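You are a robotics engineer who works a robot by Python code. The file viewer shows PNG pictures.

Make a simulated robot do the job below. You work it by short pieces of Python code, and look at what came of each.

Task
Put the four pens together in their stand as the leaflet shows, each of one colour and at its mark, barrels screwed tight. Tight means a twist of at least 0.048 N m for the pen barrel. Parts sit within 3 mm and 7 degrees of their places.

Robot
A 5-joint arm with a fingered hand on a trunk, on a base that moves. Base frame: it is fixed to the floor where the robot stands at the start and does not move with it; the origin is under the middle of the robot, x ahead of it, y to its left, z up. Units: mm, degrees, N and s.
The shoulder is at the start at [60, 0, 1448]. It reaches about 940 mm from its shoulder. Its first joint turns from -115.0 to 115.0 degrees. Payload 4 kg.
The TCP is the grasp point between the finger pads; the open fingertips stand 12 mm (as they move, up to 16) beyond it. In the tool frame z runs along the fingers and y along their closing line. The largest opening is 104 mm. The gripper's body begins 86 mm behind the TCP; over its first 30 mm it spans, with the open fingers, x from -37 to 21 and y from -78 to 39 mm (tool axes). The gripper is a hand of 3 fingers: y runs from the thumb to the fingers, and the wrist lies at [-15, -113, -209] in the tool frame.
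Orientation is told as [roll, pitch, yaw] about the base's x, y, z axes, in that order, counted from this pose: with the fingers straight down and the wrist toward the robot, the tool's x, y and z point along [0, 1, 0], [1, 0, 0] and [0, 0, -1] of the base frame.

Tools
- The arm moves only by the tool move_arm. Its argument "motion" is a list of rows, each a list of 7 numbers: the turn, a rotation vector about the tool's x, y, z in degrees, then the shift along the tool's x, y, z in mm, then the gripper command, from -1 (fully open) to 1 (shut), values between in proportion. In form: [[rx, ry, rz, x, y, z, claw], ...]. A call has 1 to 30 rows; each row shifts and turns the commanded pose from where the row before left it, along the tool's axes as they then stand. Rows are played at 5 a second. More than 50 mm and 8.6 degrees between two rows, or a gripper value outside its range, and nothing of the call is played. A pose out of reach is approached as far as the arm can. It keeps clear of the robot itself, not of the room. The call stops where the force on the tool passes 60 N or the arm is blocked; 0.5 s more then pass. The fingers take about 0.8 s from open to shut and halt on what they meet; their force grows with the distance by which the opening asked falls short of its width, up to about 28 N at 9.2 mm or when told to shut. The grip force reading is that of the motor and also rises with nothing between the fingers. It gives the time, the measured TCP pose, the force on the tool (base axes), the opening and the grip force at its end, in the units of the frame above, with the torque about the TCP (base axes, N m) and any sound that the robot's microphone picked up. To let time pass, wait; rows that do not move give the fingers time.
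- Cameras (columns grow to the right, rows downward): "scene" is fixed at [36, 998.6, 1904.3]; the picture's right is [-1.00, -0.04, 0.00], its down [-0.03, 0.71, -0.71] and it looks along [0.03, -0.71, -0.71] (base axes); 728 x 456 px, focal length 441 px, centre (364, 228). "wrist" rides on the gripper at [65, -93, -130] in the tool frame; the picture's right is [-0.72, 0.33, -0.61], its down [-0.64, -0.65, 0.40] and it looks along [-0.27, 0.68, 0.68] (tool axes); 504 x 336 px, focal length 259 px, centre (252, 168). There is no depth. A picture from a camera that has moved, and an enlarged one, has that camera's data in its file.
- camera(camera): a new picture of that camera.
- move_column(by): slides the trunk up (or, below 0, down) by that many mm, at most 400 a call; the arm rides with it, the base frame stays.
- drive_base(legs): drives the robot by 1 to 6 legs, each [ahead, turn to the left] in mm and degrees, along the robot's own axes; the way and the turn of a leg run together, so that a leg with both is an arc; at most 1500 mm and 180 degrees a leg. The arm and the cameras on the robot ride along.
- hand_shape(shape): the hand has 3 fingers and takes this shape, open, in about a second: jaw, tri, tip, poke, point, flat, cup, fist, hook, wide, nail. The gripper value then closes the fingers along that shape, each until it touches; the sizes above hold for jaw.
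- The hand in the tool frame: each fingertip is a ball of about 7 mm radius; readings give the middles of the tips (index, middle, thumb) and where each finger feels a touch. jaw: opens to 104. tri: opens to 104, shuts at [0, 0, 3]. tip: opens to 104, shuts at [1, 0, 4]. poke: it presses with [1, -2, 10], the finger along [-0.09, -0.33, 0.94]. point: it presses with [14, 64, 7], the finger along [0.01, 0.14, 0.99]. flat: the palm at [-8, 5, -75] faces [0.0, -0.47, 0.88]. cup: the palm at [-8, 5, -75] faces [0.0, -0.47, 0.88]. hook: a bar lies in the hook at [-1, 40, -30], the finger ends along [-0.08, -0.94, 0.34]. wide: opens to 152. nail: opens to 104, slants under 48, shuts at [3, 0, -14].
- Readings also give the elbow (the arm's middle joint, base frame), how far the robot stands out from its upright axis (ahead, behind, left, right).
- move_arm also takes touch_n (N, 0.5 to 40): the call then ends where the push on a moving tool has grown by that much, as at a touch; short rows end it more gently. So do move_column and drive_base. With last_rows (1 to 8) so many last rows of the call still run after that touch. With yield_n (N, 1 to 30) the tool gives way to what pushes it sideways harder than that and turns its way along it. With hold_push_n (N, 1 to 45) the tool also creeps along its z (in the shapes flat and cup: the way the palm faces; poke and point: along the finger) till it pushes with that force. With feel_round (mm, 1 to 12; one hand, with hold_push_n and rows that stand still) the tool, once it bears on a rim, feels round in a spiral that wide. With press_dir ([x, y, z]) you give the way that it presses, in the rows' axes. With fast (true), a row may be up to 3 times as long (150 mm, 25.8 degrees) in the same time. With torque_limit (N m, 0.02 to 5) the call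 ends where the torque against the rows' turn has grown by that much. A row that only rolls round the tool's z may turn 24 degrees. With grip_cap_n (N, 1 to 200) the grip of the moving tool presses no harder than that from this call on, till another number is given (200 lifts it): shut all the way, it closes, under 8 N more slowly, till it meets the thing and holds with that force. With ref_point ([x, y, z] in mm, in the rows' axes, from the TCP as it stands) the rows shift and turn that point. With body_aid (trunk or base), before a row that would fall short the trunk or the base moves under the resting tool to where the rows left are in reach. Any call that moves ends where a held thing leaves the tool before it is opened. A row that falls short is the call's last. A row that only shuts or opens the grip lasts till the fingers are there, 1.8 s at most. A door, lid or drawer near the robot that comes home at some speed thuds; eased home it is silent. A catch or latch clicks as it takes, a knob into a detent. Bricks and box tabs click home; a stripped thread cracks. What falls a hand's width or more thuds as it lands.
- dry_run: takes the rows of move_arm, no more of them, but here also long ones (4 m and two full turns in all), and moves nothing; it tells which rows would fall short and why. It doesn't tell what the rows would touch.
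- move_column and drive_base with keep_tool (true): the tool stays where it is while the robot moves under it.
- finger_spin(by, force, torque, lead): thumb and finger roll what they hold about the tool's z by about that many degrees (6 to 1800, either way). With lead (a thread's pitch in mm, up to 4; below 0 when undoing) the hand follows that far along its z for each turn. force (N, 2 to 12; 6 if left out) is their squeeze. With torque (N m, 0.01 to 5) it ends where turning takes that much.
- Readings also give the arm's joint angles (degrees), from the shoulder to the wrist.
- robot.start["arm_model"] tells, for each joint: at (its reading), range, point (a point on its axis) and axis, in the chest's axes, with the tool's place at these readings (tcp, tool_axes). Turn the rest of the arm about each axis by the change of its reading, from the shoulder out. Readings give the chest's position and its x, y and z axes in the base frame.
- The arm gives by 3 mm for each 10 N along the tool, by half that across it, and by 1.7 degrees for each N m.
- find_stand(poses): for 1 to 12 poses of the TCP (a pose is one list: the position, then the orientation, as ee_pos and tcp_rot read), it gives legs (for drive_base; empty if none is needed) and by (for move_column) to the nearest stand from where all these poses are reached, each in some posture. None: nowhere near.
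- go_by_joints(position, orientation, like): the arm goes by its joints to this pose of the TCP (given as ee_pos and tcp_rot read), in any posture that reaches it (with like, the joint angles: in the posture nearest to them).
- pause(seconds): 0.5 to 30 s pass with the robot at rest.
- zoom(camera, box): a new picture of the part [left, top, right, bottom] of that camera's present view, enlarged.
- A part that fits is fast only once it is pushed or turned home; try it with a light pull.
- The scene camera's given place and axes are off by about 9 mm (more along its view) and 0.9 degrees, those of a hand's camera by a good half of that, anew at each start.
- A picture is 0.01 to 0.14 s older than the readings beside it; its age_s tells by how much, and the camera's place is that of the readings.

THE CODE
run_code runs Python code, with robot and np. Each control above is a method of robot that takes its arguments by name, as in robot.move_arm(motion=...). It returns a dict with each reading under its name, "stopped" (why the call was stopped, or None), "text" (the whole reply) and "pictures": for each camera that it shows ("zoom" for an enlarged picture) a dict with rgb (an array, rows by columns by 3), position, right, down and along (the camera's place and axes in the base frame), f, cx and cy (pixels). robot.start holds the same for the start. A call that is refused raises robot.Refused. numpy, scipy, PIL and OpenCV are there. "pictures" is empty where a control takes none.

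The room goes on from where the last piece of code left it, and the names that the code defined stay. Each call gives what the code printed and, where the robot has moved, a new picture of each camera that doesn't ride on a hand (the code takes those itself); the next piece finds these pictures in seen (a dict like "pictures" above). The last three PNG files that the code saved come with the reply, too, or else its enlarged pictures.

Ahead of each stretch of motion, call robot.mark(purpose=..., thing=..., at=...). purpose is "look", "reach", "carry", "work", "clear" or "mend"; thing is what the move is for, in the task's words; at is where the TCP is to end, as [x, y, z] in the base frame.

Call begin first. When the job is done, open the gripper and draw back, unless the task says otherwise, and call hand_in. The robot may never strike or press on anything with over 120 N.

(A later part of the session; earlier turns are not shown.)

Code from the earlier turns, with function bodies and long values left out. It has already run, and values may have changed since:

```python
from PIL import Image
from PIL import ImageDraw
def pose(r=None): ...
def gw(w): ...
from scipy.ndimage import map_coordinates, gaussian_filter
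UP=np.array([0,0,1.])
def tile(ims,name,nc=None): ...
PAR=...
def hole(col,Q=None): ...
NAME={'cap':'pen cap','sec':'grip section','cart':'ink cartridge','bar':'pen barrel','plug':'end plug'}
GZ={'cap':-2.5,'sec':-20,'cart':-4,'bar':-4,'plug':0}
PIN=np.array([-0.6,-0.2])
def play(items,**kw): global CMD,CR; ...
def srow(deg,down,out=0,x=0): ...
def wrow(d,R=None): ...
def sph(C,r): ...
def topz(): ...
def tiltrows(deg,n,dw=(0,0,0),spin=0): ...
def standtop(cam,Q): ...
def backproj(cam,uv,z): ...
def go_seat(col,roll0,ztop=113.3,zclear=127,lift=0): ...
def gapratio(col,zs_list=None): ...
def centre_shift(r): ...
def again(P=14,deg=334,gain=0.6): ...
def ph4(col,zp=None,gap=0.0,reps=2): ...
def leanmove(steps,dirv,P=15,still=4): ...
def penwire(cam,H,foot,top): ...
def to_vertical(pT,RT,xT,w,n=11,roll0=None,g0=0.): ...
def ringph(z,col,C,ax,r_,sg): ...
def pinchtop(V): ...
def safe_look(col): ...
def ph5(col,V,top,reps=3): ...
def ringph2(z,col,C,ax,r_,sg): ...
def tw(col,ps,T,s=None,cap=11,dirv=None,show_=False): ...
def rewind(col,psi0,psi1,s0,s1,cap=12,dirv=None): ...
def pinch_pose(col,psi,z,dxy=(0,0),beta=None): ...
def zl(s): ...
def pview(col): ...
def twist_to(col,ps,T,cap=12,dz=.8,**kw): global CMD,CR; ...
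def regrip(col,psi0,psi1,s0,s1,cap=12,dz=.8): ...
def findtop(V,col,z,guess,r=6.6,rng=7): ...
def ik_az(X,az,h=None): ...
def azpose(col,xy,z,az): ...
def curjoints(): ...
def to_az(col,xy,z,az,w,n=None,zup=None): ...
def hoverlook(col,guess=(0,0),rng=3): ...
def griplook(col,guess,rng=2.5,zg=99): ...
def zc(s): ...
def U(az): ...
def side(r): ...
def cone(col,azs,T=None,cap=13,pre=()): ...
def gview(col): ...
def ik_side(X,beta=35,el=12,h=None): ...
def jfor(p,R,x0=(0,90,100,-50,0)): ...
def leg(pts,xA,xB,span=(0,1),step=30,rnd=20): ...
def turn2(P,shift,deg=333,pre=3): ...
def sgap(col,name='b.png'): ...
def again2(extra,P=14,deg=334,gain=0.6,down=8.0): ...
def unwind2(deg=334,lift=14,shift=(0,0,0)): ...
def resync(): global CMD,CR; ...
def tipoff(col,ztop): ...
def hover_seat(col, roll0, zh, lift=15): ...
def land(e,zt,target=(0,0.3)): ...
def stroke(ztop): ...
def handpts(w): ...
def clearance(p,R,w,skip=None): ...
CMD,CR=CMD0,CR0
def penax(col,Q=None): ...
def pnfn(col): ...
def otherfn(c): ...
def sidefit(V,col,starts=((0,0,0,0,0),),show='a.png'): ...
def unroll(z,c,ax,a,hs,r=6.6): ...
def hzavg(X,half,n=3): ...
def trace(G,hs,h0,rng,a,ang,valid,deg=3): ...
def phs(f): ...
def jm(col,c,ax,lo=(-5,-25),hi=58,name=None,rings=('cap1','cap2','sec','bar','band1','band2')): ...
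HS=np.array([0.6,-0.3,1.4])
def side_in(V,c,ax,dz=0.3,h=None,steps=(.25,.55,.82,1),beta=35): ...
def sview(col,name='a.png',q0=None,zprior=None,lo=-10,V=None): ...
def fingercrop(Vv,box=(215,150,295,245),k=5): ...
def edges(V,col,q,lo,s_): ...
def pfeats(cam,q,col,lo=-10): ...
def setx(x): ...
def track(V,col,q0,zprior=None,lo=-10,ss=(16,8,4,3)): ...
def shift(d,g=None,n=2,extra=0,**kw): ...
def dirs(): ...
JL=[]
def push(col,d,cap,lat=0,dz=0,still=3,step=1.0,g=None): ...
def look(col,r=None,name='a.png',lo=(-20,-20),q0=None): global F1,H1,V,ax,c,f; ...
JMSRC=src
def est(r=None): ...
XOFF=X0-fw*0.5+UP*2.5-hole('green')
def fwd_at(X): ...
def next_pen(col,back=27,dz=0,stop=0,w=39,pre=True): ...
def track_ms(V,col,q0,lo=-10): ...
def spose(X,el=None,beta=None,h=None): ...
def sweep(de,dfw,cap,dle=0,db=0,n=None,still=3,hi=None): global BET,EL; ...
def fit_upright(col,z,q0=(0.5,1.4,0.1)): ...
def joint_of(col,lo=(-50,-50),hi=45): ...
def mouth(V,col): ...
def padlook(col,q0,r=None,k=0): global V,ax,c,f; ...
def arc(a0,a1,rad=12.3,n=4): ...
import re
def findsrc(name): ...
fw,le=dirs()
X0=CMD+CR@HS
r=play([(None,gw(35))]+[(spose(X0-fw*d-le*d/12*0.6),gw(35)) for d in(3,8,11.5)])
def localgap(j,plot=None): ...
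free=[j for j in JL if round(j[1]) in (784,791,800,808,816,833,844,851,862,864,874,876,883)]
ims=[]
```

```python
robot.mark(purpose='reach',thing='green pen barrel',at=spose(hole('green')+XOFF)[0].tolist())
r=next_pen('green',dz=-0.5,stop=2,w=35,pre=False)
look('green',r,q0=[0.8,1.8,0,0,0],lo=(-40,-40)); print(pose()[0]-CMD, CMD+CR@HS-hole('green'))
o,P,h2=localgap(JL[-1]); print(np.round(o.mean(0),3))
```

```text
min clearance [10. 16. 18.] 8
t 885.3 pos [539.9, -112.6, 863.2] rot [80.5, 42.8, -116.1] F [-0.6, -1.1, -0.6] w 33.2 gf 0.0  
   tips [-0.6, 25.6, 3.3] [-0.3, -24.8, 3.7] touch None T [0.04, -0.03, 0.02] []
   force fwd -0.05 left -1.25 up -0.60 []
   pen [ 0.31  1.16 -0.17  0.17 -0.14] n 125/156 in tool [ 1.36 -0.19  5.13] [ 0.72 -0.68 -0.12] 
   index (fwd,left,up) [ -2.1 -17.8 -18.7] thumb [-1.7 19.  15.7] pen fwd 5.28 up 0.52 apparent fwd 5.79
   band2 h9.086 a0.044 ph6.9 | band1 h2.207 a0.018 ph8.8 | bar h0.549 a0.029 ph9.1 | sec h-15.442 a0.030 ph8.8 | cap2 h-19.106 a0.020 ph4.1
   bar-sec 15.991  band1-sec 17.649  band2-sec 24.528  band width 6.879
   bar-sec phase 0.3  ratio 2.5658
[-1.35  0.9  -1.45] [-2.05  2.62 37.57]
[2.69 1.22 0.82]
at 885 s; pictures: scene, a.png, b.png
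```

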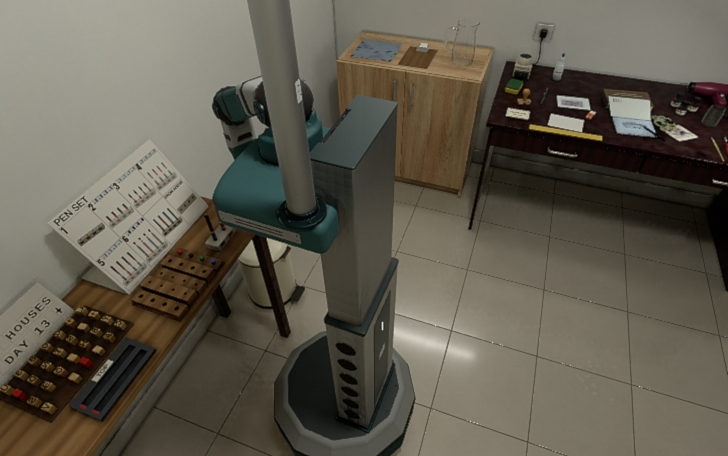

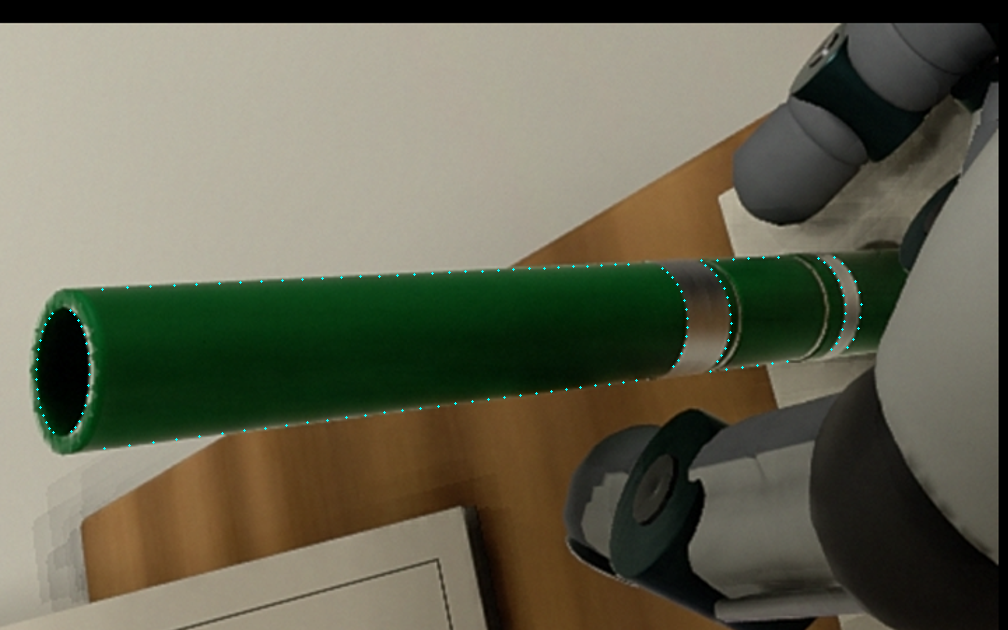

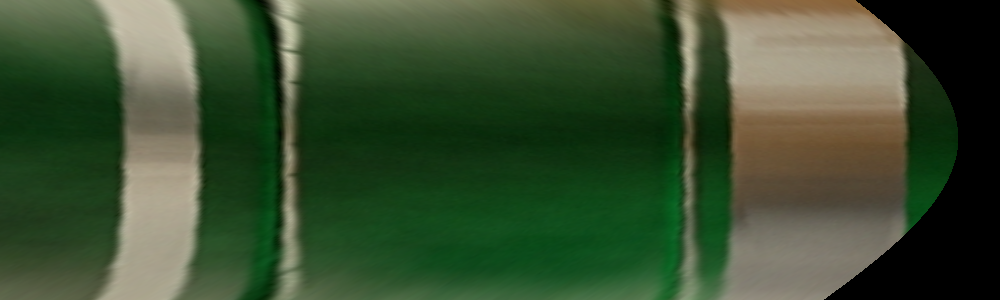

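```python
fw,le=dirs(); X0=CMD+CR@HS; X1=X0+fw*3.3+le*0.2+UP*1.8
robot.mark(purpose='work',thing='green pen barrel',at=(CMD+(X1-X0)+fw*9).tolist())
r=play([(spose(X0+(X1-X0)*k),gw(31)) for k in(.5,1)]+[(None,1)],grip_cap_n=12)
r=play([(None,1)]*2,grip_cap_n=18); r=play([(None,1)]*3,grip_cap_n=24)
P0=PAR['pn'].copy()
look('green',r,q0=np.r_[P0[:2]+[-2.5,-0.9],2.0,-3,-1.5],lo=(5,-15)); est()
```

```text
t 887.7 pos [542.0, -114.1, 864.1] rot [80.5, 42.7, -116.0] F [-0.6, -1.8, 0.1] w 16.9 gf 11.6  
   tips [-0.4, 15.7, 4.2] [-1.4, -12.9, 2.1] touch [[-3.0, 11.8, 3.2], None, [3.5, -9.4, 1.1]] T [-0.12, 0.05, -0.02] []
t 888.3 pos [541.9, -114.5, 864.2] rot [80.5, 42.7, -116.0] F [-1.2, -2.8, 0.0] w 16.8 gf 18.5  
   tips [-0.2, 14.8, 2.9] [-1.1, -12.3, 2.3] touch [[-1.9, 12.0, 1.3], None, [2.6, -8.4, 0.9]] T [-0.14, 0.05, 0.01] ['mean force: [-0.91, -2.8, -0.03]']
t 889.3 pos [542.0, -114.2, 864.0] rot [80.5, 42.7, -116.1] F [-1.3, -2.4, -0.5] w 14.1 gf 23.9  
   tips [2.4, 12.3, 3.2] [-2.9, -9.8, 1.9] touch [[-0.2, 9.0, 2.7], None, [-0.8, -7.0, 1.1]] T [-0.12, 0.04, -0.01] ['mean force: [-1.06, -1.93, -0.08]']
   force fwd -0.10 left -2.20 up -0.08 []
   pen [-3.89  2.84  2.43 -4.72  0.24] n 118/144 in tool [ 1.54 -1.28 -1.98] [ 0.73 -0.65 -0.2 ] 
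   index (fwd,left,up) [ 5.2 -9.9 -9.3] thumb [2.6 9.9 1.5] pen fwd -1.50 up 2.35 apparent fwd 0.41
   band2 h9.174 a0.029 ph11.9 | band1 h2.176 a0.032 ph12.3 | bar h0.593 a0.036 ph12.2 | sec h-15.363 a0.042 ph11.2 | cap2 h-19.188 a0.037 ph7.9
   bar-sec 15.957  band1-sec 17.540  band2-sec 24.538  band width 6.998
   bar-sec phase 1.0  ratio 2.5064
   touch idx [ 4.1 -5.9 -8.9] thumb [2.4 6.3 1.4] alpha [35. 20.] couple 124 G 23.3 T 9.5  twist est 0.069
at 889 s; pictures: scene, a.png, b.png
```

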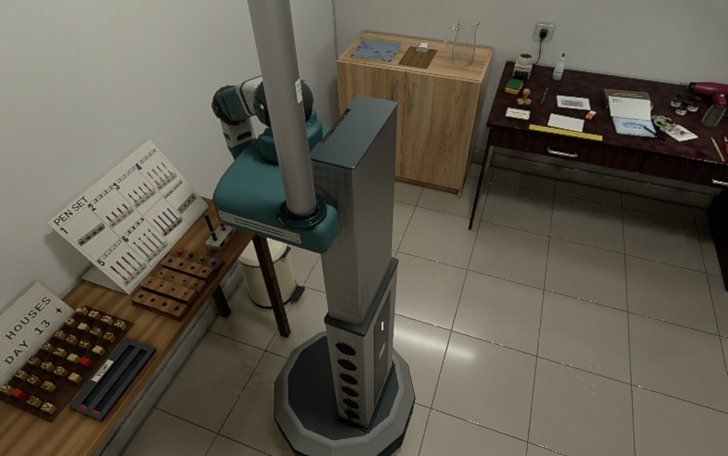

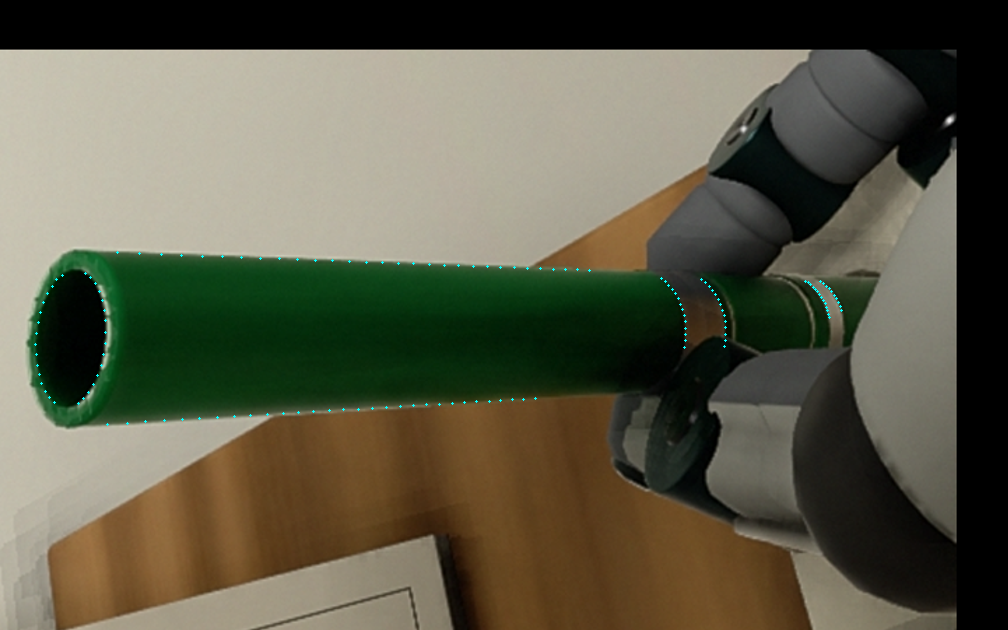

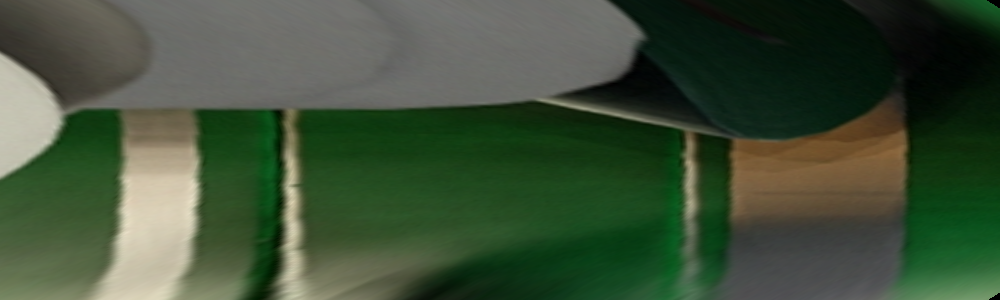

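```python
fw,le=dirs(); r=shift(fw*7-le*1.0,n=5,extra=3,grip_cap_n=26)
look('green',r,q0=PAR['pn']+np.r_[fw[:2]*4-le[:2]*1.5,0.4,fw[:2]*4-le[:2]*2],lo=(5,-15)); est()
```

```text
t 891.0 pos [548.3, -119.2, 865.0] rot [80.3, 42.5, -115.9] F [-1.9, -3.5, -0.3] w 13.1 gf 26.1  
   tips [2.2, 11.9, 2.8] [-0.9, -10.3, 1.8] touch [[0.1, 8.9, 1.7], None, [1.6, -7.2, 0.9]] T [-0.21, 0.12, 0.01] ['mean force: [-2.35, -3.09, -0.34]']
   force fwd -0.76 left -3.81 up -0.34 []
   pen [-0.58 -1.45  5.97  1.4  -7.22] n 82/144 in tool [ 2.81 -1.92 -4.58] [ 0.8  -0.59 -0.06] 
   index (fwd,left,up) [  7.3 -10.4  -9.1] thumb [6.1 9.2 1.6] pen fwd -4.37 up 3.66 apparent fwd -0.40
   band2 h11.121 a0.017 ph13.3 | band1 h4.383 a0.023 ph0.1 | bar h2.768 a0.024 ph12.9 | sec h-12.522 a0.029 ph12.3 | cap2 h-16.009 a0.028 ph9.9
   bar-sec 15.289  band1-sec 16.905  band2-sec 23.643  band width 6.737
   bar-sec phase 0.7  ratio 2.5091
   touch idx [ 6.1 -6.8 -9. ] thumb [5.4 5.2 1.9] alpha [42. 46.] couple 240 G 28.3 T 5.6  twist est 0.128
at 891 s; pictures: scene, a.png, b.png
```

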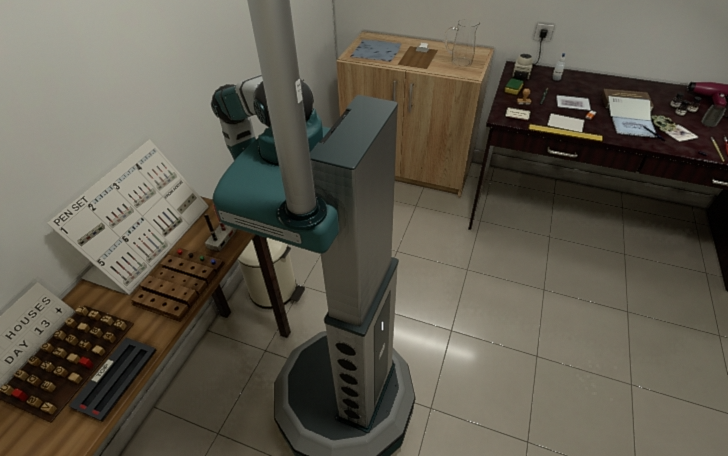

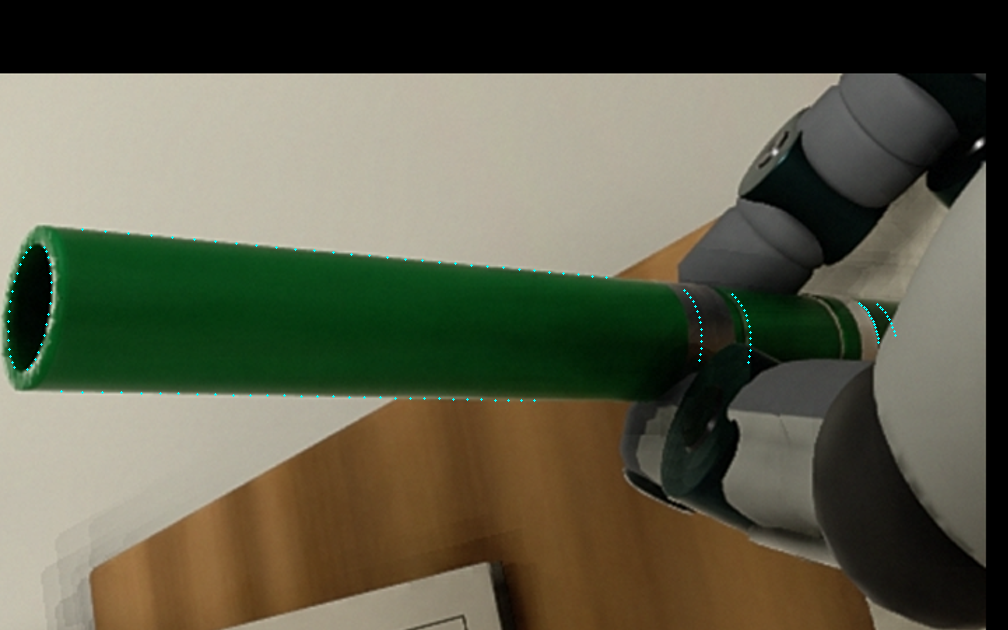

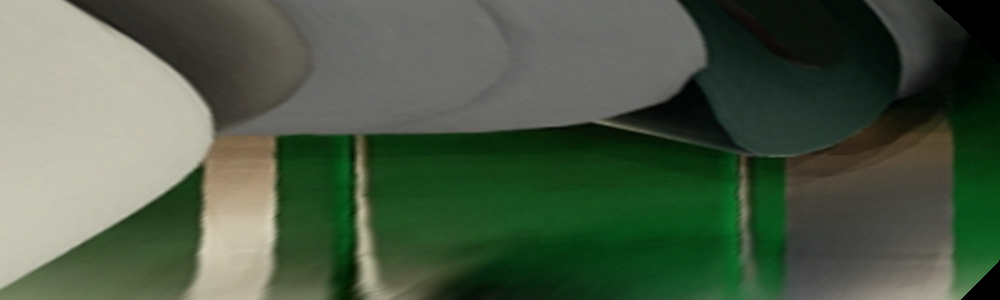

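```python
look('green',q0=np.r_[2.5,-2.2,3.0,2.2,-4.5],lo=(5,-15)); est()
```

```text
force fwd -0.76 left -3.81 up -0.34 []
   pen [ 1.72 -3.35  5.25  0.61 -6.51] n 119/144 in tool [ 3.23 -0.92 -1.71] [ 0.8  -0.6  -0.07] 
   index (fwd,left,up) [ 4.4 -9.4 -8.9] thumb [ 3.1 10.2  2.1] pen fwd -1.40 up 3.25 apparent fwd 2.08
   band2 h9.230 a0.016 ph13.5 | band1 h2.224 a0.025 ph14.3 | bar h0.535 a0.023 ph13.4 | sec h-15.440 a0.031 ph12.5 | cap2 h-19.089 a0.028 ph10.4
   bar-sec 15.975  band1-sec 17.664  band2-sec 24.671  band width 7.007
   bar-sec phase 0.9  ratio 2.5210
   touch idx [ 3.1 -5.8 -8.6] thumb [2.4 6.1 2.3] alpha [28. 22.] couple 240 G 28.3 T 5.7  twist est 0.079
at 891 s; pictures: a.png, b.png
```

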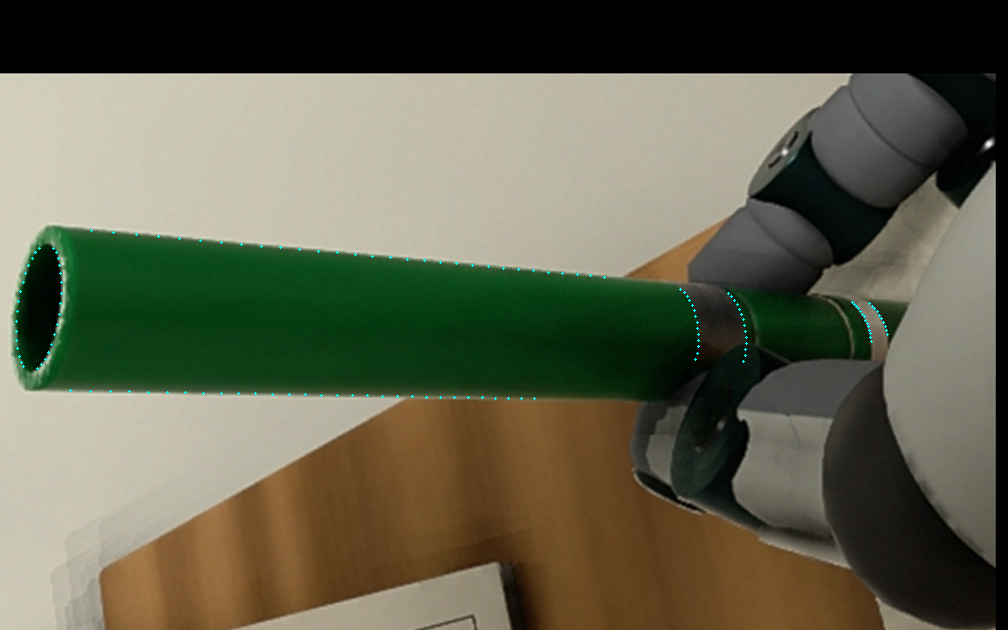

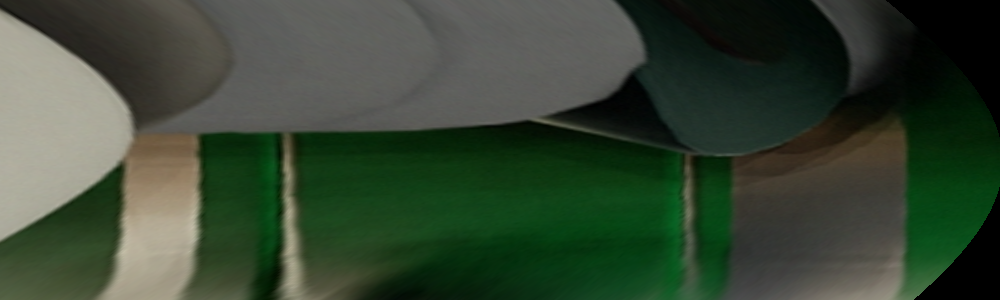

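```python
fw,le=dirs(); r=shift(fw*5.5-UP*1.0+le*0.3,n=4,extra=3,grip_cap_n=26)
look('green',r,q0=PAR['pn']+np.r_[fw[:2]*2.2,-0.6,fw[:2]*2.5],lo=(5,-15)); est()
```

```text
t 892.5 pos [553.0, -120.8, 864.3] rot [80.4, 42.4, -115.5] F [-2.0, -2.7, 1.6] w 13.7 gf 25.8  
   tips [1.2, 10.4, 2.1] [0.9, -9.0, 0.3] touch [[-1.0, 9.2, -0.7], None, [2.5, -6.2, -2.9]] T [-0.35, 0.08, 0.02] ['mean force: [-2.82, -3.16, 1.61]']
   force fwd -1.18 left -4.07 up 1.61 []
   pen [ 3.19 -4.86  5.84  3.24 -8.59] n 115/144 in tool [ 3.86 -0.87 -5.65] [ 0.81 -0.58 -0.02] 
   index (fwd,left,up) [ 7.7 -7.5 -8.9] thumb [5.9 8.4 2.2] pen fwd -5.55 up 3.76 apparent fwd -1.19
   band2 h9.258 a0.023 ph0.8 | band1 h2.238 a0.023 ph1.9 | bar h0.528 a0.024 ph0.9 | sec h-15.484 a0.029 ph2.3 | cap2 h-19.031 a0.009 ph4.6
   bar-sec 16.012  band1-sec 17.722  band2-sec 24.742  band width 7.020
   bar-sec phase 13.6  ratio 2.5245
   touch idx [ 4.8 -5.2 -9.9] thumb [2.7 5.2 2. ] alpha [43. 28.] couple 356 G 31.0 T 1.2  twist est 0.119
at 893 s; pictures: scene, a.png, b.png
```

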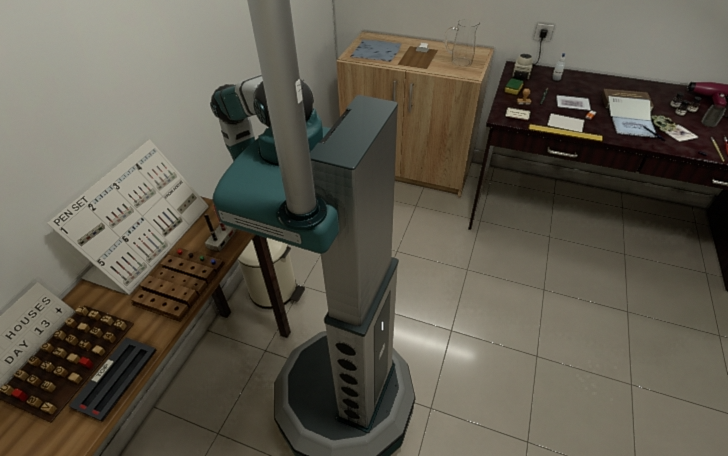

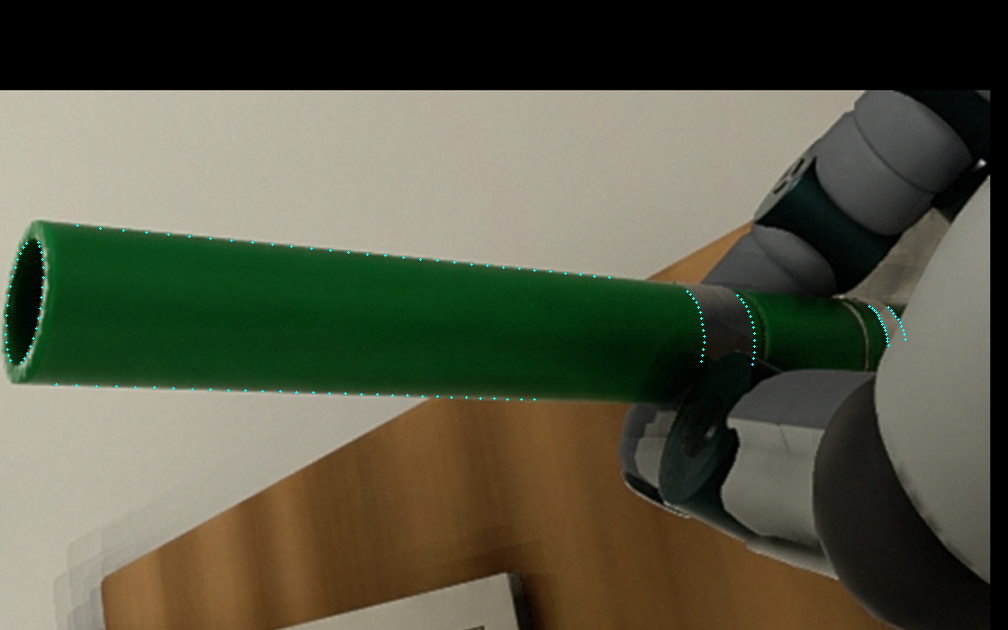

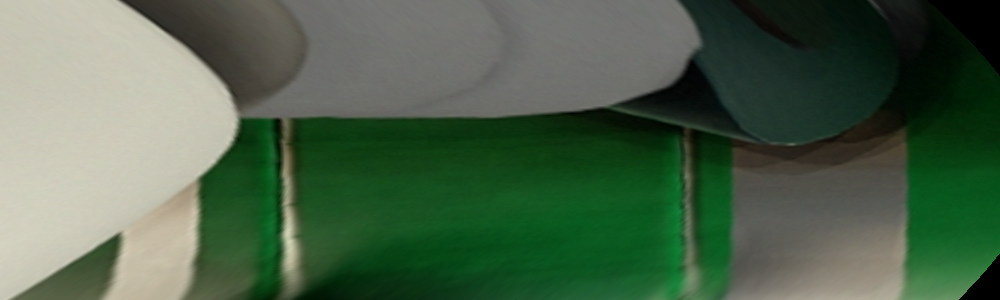

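```python
fw,le=dirs(); X0=CMD+CR@HS
robot.mark(purpose='clear',thing='green pen barrel',at=(CMD-fw*17).tolist())
r=play([(spose(X0-fw*1.5+le*1.2-UP*1.5),gw(8))]+[(None,gw(36))]+[(spose(X0-fw*d+le*1.0-UP*1),gw(36)) for d in(5,11,17)])
look('green',r,q0=[0.3,1.2,0,0,0],lo=(-40,-40))
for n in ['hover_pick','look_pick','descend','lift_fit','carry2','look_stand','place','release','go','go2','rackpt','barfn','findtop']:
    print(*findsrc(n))
```

```text
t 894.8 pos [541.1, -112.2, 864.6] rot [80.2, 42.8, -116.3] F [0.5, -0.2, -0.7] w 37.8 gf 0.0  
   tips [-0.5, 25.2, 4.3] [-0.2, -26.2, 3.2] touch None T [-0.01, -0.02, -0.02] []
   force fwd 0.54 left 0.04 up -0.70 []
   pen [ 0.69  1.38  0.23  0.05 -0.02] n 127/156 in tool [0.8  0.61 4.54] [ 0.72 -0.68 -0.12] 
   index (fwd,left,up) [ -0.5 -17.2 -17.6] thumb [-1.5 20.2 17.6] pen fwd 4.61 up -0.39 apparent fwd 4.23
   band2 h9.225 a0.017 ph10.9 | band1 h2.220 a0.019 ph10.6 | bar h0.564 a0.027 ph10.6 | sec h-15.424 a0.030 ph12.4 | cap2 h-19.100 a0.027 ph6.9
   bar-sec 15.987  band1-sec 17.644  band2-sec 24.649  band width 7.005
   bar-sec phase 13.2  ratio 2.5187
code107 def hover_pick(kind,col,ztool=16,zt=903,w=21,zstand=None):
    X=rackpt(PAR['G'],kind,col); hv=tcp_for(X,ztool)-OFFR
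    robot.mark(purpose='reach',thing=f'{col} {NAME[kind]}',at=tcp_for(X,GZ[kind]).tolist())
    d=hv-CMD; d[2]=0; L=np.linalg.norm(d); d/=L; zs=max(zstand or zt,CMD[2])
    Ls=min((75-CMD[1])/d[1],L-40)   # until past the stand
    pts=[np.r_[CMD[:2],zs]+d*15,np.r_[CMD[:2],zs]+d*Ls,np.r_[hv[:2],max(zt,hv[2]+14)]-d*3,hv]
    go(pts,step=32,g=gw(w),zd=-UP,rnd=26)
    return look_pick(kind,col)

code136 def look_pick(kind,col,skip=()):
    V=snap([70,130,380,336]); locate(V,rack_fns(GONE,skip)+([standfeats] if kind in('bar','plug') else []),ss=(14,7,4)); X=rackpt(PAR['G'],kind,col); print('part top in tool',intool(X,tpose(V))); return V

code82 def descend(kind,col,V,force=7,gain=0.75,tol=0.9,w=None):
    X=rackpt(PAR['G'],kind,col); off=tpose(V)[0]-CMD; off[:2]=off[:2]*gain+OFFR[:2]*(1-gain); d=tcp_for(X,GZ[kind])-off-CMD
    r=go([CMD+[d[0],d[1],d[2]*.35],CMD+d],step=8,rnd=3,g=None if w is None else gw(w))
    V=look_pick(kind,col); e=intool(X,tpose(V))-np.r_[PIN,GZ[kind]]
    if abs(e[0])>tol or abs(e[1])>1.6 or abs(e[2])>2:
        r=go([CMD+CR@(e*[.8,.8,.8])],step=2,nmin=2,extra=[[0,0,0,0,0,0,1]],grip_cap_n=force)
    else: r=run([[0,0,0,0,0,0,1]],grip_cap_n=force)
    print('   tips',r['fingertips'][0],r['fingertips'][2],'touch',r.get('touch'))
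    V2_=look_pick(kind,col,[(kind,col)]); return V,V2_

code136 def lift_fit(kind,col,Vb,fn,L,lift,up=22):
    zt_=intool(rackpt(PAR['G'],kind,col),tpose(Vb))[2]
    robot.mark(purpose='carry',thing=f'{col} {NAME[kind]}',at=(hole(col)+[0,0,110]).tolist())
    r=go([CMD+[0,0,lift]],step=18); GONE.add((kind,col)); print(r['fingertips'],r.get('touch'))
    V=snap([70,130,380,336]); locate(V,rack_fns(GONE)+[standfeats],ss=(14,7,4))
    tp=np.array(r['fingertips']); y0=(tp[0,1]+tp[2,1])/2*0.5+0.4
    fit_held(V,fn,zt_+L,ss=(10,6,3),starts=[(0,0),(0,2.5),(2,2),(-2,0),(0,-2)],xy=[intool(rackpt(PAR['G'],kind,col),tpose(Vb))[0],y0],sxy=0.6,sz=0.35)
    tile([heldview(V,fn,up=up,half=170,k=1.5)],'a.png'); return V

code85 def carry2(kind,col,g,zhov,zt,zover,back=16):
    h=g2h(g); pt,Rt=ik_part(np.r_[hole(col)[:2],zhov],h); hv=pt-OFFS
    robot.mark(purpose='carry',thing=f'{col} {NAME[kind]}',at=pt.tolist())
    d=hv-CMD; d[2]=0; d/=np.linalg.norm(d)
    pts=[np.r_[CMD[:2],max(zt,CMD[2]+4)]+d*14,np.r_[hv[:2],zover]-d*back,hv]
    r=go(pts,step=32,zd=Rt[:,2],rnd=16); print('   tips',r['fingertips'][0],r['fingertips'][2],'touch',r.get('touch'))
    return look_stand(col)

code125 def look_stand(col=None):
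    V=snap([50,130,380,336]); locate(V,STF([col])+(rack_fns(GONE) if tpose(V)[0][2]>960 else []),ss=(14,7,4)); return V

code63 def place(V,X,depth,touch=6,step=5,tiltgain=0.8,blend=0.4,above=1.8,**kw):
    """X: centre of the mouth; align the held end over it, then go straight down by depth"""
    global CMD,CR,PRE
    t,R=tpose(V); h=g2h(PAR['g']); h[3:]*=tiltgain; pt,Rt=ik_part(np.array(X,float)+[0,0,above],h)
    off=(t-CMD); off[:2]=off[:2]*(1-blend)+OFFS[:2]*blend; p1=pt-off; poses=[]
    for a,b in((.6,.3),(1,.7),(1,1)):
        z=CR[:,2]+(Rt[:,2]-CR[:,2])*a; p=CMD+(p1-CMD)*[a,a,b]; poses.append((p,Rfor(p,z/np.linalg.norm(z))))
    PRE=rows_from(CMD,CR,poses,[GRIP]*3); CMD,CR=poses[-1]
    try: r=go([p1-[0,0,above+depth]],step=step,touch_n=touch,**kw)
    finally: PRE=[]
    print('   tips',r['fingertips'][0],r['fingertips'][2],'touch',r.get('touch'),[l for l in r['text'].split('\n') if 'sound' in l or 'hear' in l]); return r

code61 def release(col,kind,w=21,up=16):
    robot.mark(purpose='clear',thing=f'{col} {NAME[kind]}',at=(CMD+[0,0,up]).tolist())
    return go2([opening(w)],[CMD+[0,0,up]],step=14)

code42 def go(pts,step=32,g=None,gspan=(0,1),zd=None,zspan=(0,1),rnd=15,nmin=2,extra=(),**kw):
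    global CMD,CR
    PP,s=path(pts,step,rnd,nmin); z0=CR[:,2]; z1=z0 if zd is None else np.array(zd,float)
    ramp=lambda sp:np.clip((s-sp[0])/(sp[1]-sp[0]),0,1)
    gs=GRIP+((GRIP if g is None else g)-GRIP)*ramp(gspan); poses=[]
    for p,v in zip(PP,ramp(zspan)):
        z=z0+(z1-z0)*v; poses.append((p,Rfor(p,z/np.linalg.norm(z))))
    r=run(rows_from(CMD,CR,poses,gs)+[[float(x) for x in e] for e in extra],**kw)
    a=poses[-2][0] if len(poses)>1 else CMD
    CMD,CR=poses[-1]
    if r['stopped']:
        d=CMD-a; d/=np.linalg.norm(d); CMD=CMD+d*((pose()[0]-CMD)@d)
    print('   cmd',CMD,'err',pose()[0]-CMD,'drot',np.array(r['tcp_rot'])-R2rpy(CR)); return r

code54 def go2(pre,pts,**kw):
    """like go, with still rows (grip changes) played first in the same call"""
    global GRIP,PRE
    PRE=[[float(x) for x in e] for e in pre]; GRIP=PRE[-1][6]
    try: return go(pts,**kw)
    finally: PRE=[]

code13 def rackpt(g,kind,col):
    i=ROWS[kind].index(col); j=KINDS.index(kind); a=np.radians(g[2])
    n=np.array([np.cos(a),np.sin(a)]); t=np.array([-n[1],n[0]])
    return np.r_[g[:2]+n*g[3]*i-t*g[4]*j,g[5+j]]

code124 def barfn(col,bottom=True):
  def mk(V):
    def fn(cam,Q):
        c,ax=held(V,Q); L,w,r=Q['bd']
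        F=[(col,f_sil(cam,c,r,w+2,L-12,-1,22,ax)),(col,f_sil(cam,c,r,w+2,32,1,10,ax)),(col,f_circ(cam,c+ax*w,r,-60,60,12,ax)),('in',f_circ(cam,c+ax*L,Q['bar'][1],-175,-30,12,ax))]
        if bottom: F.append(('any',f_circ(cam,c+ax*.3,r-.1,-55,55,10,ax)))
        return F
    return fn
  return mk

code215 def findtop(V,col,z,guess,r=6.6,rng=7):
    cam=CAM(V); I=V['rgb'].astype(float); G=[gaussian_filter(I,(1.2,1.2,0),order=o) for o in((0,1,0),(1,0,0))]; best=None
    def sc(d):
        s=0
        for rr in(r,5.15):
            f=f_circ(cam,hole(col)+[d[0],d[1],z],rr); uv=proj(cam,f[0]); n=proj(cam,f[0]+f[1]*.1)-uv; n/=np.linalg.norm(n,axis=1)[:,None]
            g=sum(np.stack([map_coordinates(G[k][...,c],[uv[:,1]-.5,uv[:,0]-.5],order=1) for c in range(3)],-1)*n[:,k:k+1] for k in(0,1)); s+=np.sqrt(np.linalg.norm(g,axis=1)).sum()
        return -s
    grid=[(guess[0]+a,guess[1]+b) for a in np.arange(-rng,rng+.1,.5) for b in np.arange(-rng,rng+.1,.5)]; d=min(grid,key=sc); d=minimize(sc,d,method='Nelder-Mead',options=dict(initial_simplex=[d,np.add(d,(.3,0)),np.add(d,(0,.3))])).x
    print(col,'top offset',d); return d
at 895 s; pictures: scene, a.png, b.png
```

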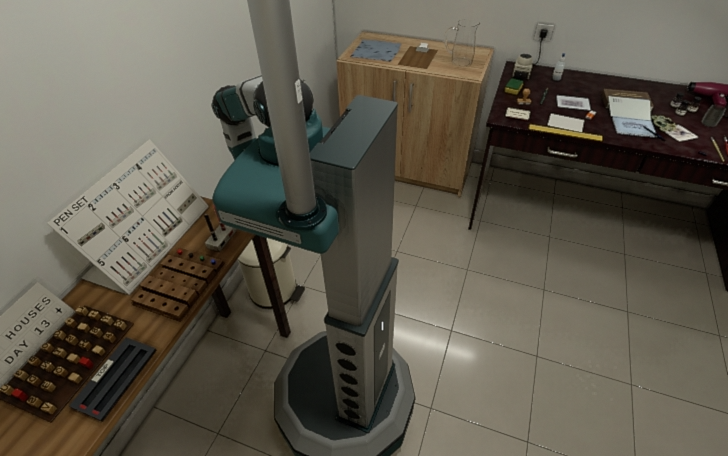

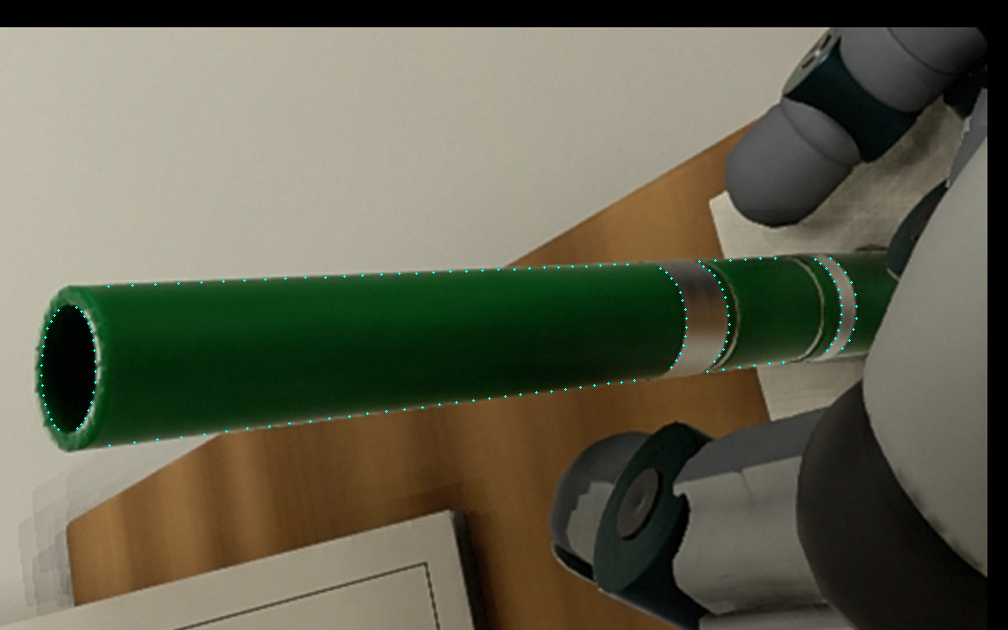

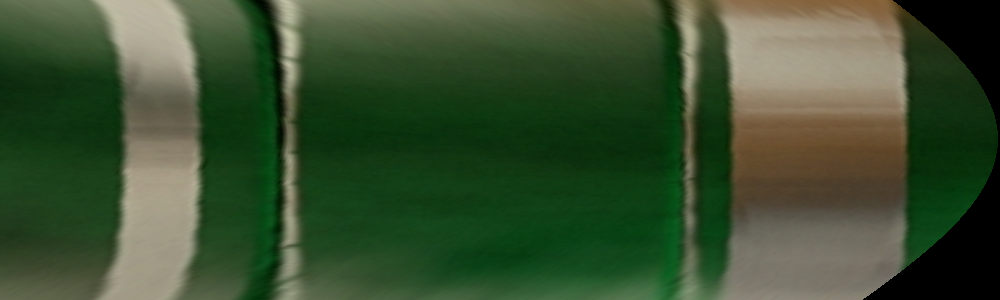

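```python
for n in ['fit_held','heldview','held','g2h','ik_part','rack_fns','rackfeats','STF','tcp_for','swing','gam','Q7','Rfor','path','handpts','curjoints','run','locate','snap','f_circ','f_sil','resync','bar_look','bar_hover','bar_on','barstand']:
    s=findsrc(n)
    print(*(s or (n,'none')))
print(PIN,GZ,NAME,PAR['G'],{k:v for k,v in PAR.items() if not re.match(r'e\d',k)})
```

```text
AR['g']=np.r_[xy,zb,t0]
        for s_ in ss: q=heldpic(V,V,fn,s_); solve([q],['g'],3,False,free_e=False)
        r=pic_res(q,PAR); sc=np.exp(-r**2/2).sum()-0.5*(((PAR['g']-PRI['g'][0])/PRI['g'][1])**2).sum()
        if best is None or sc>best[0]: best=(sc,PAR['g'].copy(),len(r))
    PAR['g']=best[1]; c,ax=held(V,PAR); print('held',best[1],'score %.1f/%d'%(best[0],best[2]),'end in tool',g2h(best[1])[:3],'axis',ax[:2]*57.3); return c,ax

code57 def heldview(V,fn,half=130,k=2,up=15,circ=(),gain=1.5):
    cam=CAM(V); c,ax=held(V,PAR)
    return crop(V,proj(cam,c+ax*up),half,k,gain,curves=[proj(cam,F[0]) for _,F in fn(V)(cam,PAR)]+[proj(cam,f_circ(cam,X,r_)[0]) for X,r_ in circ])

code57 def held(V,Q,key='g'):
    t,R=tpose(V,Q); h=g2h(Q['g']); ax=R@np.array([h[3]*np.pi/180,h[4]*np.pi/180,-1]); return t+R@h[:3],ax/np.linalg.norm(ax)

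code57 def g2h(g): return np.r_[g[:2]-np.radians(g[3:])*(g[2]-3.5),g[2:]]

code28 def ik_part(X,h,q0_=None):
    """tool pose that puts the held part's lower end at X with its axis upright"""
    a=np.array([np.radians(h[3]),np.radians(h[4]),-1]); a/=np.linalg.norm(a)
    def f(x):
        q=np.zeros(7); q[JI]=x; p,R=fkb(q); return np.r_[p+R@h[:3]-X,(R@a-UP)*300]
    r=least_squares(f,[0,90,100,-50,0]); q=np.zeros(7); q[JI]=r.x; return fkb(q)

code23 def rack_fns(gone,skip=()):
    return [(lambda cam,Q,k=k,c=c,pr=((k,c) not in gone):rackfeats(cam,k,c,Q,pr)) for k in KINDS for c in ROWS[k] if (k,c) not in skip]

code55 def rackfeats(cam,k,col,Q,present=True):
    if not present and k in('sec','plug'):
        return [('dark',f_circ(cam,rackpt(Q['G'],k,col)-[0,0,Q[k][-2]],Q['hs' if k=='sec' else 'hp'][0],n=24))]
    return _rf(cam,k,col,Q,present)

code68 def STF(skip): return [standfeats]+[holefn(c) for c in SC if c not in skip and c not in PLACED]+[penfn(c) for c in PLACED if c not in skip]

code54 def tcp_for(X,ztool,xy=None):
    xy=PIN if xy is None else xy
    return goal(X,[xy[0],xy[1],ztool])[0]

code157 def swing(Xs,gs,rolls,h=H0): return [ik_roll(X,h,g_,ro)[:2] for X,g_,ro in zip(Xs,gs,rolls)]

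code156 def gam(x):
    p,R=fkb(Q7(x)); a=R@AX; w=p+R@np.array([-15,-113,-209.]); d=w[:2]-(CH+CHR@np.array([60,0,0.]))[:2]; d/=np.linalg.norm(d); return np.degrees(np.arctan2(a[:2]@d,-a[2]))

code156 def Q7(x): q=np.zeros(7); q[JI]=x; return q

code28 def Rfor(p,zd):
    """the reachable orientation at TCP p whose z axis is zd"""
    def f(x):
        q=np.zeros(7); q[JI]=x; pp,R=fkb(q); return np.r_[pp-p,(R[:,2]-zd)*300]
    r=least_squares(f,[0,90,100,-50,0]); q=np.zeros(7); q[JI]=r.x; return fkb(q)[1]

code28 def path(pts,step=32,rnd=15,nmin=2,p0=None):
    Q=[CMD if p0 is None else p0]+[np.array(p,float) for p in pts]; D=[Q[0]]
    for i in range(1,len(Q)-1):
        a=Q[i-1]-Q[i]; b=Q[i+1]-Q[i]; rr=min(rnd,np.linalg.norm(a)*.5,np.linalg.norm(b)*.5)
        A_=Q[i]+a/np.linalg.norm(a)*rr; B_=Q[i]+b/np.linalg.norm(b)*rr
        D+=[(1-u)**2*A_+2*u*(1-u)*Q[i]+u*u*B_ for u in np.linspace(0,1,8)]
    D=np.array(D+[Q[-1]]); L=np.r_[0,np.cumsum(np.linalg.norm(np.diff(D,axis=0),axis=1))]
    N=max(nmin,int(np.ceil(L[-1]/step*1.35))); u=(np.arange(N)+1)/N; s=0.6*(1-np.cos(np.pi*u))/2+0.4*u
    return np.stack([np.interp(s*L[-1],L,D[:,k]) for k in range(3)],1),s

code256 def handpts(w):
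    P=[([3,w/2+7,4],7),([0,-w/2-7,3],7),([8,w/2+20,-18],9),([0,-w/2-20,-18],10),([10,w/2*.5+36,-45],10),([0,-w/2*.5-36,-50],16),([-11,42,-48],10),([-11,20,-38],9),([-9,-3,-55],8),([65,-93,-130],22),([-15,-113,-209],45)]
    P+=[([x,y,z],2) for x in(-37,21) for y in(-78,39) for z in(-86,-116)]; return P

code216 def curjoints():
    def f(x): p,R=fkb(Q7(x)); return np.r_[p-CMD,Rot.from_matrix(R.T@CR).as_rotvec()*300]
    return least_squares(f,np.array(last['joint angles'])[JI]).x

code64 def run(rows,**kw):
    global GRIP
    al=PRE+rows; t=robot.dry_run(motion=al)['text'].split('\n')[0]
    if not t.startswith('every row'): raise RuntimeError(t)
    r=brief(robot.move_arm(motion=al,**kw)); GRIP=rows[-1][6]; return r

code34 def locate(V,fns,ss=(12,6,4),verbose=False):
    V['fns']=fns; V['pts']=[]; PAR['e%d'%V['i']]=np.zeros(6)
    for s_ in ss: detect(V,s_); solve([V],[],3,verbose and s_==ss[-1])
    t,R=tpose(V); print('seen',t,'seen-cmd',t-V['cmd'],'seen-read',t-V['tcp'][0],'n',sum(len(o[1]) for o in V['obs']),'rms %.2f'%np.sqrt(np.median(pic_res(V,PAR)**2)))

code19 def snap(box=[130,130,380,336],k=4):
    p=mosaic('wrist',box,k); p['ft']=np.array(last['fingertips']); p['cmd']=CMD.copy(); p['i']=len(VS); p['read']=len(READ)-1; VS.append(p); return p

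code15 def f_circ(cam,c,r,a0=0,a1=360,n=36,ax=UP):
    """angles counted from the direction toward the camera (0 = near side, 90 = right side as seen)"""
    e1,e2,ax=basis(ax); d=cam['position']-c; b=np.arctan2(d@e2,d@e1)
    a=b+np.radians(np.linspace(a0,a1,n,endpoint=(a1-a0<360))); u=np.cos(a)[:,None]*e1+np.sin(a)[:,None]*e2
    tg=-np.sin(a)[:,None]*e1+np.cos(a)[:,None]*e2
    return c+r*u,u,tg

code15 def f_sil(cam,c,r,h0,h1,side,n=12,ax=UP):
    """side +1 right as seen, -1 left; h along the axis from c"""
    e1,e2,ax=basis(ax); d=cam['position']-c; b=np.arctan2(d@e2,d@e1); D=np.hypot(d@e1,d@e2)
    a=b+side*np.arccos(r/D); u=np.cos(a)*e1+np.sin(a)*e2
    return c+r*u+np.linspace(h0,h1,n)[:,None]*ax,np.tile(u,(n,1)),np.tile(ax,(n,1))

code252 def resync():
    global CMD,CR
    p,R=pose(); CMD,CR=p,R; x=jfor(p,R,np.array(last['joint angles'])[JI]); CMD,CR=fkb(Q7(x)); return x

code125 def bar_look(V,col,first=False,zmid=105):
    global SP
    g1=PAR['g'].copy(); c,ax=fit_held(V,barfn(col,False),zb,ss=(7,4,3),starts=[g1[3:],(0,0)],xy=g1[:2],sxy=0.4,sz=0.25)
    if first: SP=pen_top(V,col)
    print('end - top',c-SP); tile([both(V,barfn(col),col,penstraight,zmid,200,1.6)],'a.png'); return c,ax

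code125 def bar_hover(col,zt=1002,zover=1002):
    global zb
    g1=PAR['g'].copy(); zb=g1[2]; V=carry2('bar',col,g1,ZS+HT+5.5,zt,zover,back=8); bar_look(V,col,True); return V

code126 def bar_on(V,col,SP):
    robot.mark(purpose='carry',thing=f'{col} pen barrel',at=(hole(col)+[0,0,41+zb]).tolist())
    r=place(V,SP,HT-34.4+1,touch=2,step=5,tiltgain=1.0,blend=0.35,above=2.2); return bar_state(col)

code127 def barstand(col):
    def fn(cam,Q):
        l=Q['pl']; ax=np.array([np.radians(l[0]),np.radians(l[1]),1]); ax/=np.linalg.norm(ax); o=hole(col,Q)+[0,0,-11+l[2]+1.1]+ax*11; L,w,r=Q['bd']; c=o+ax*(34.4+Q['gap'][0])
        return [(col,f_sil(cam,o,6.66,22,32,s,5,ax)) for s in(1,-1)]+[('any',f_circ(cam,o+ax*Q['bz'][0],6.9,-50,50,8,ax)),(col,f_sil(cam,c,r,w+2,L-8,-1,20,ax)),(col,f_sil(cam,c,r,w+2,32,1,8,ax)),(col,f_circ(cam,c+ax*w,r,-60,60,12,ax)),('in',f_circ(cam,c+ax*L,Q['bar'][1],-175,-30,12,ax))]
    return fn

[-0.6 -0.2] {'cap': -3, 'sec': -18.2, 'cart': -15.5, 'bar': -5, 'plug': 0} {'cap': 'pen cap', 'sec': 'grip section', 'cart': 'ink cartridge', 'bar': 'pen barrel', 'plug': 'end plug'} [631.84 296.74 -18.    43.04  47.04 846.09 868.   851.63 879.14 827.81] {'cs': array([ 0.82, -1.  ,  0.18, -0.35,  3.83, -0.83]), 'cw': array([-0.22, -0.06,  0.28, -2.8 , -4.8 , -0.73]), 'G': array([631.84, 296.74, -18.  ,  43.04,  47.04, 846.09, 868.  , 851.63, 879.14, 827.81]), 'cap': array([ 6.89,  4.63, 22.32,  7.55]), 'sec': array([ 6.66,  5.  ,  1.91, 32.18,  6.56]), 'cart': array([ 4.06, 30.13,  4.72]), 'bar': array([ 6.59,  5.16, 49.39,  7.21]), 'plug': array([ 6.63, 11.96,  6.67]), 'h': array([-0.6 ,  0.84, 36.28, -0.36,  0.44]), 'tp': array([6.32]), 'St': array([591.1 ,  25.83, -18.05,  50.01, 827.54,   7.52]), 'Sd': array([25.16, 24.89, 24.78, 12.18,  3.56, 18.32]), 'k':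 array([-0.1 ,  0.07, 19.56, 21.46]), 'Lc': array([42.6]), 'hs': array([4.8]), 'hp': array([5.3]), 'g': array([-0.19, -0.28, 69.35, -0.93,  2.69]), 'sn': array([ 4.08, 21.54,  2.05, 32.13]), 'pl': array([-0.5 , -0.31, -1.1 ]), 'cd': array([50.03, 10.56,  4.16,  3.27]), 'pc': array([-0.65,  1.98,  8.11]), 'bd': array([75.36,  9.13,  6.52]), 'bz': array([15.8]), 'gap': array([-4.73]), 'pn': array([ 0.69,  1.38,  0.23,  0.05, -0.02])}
at 895 s; pictures: none, as the robot has not moved
```

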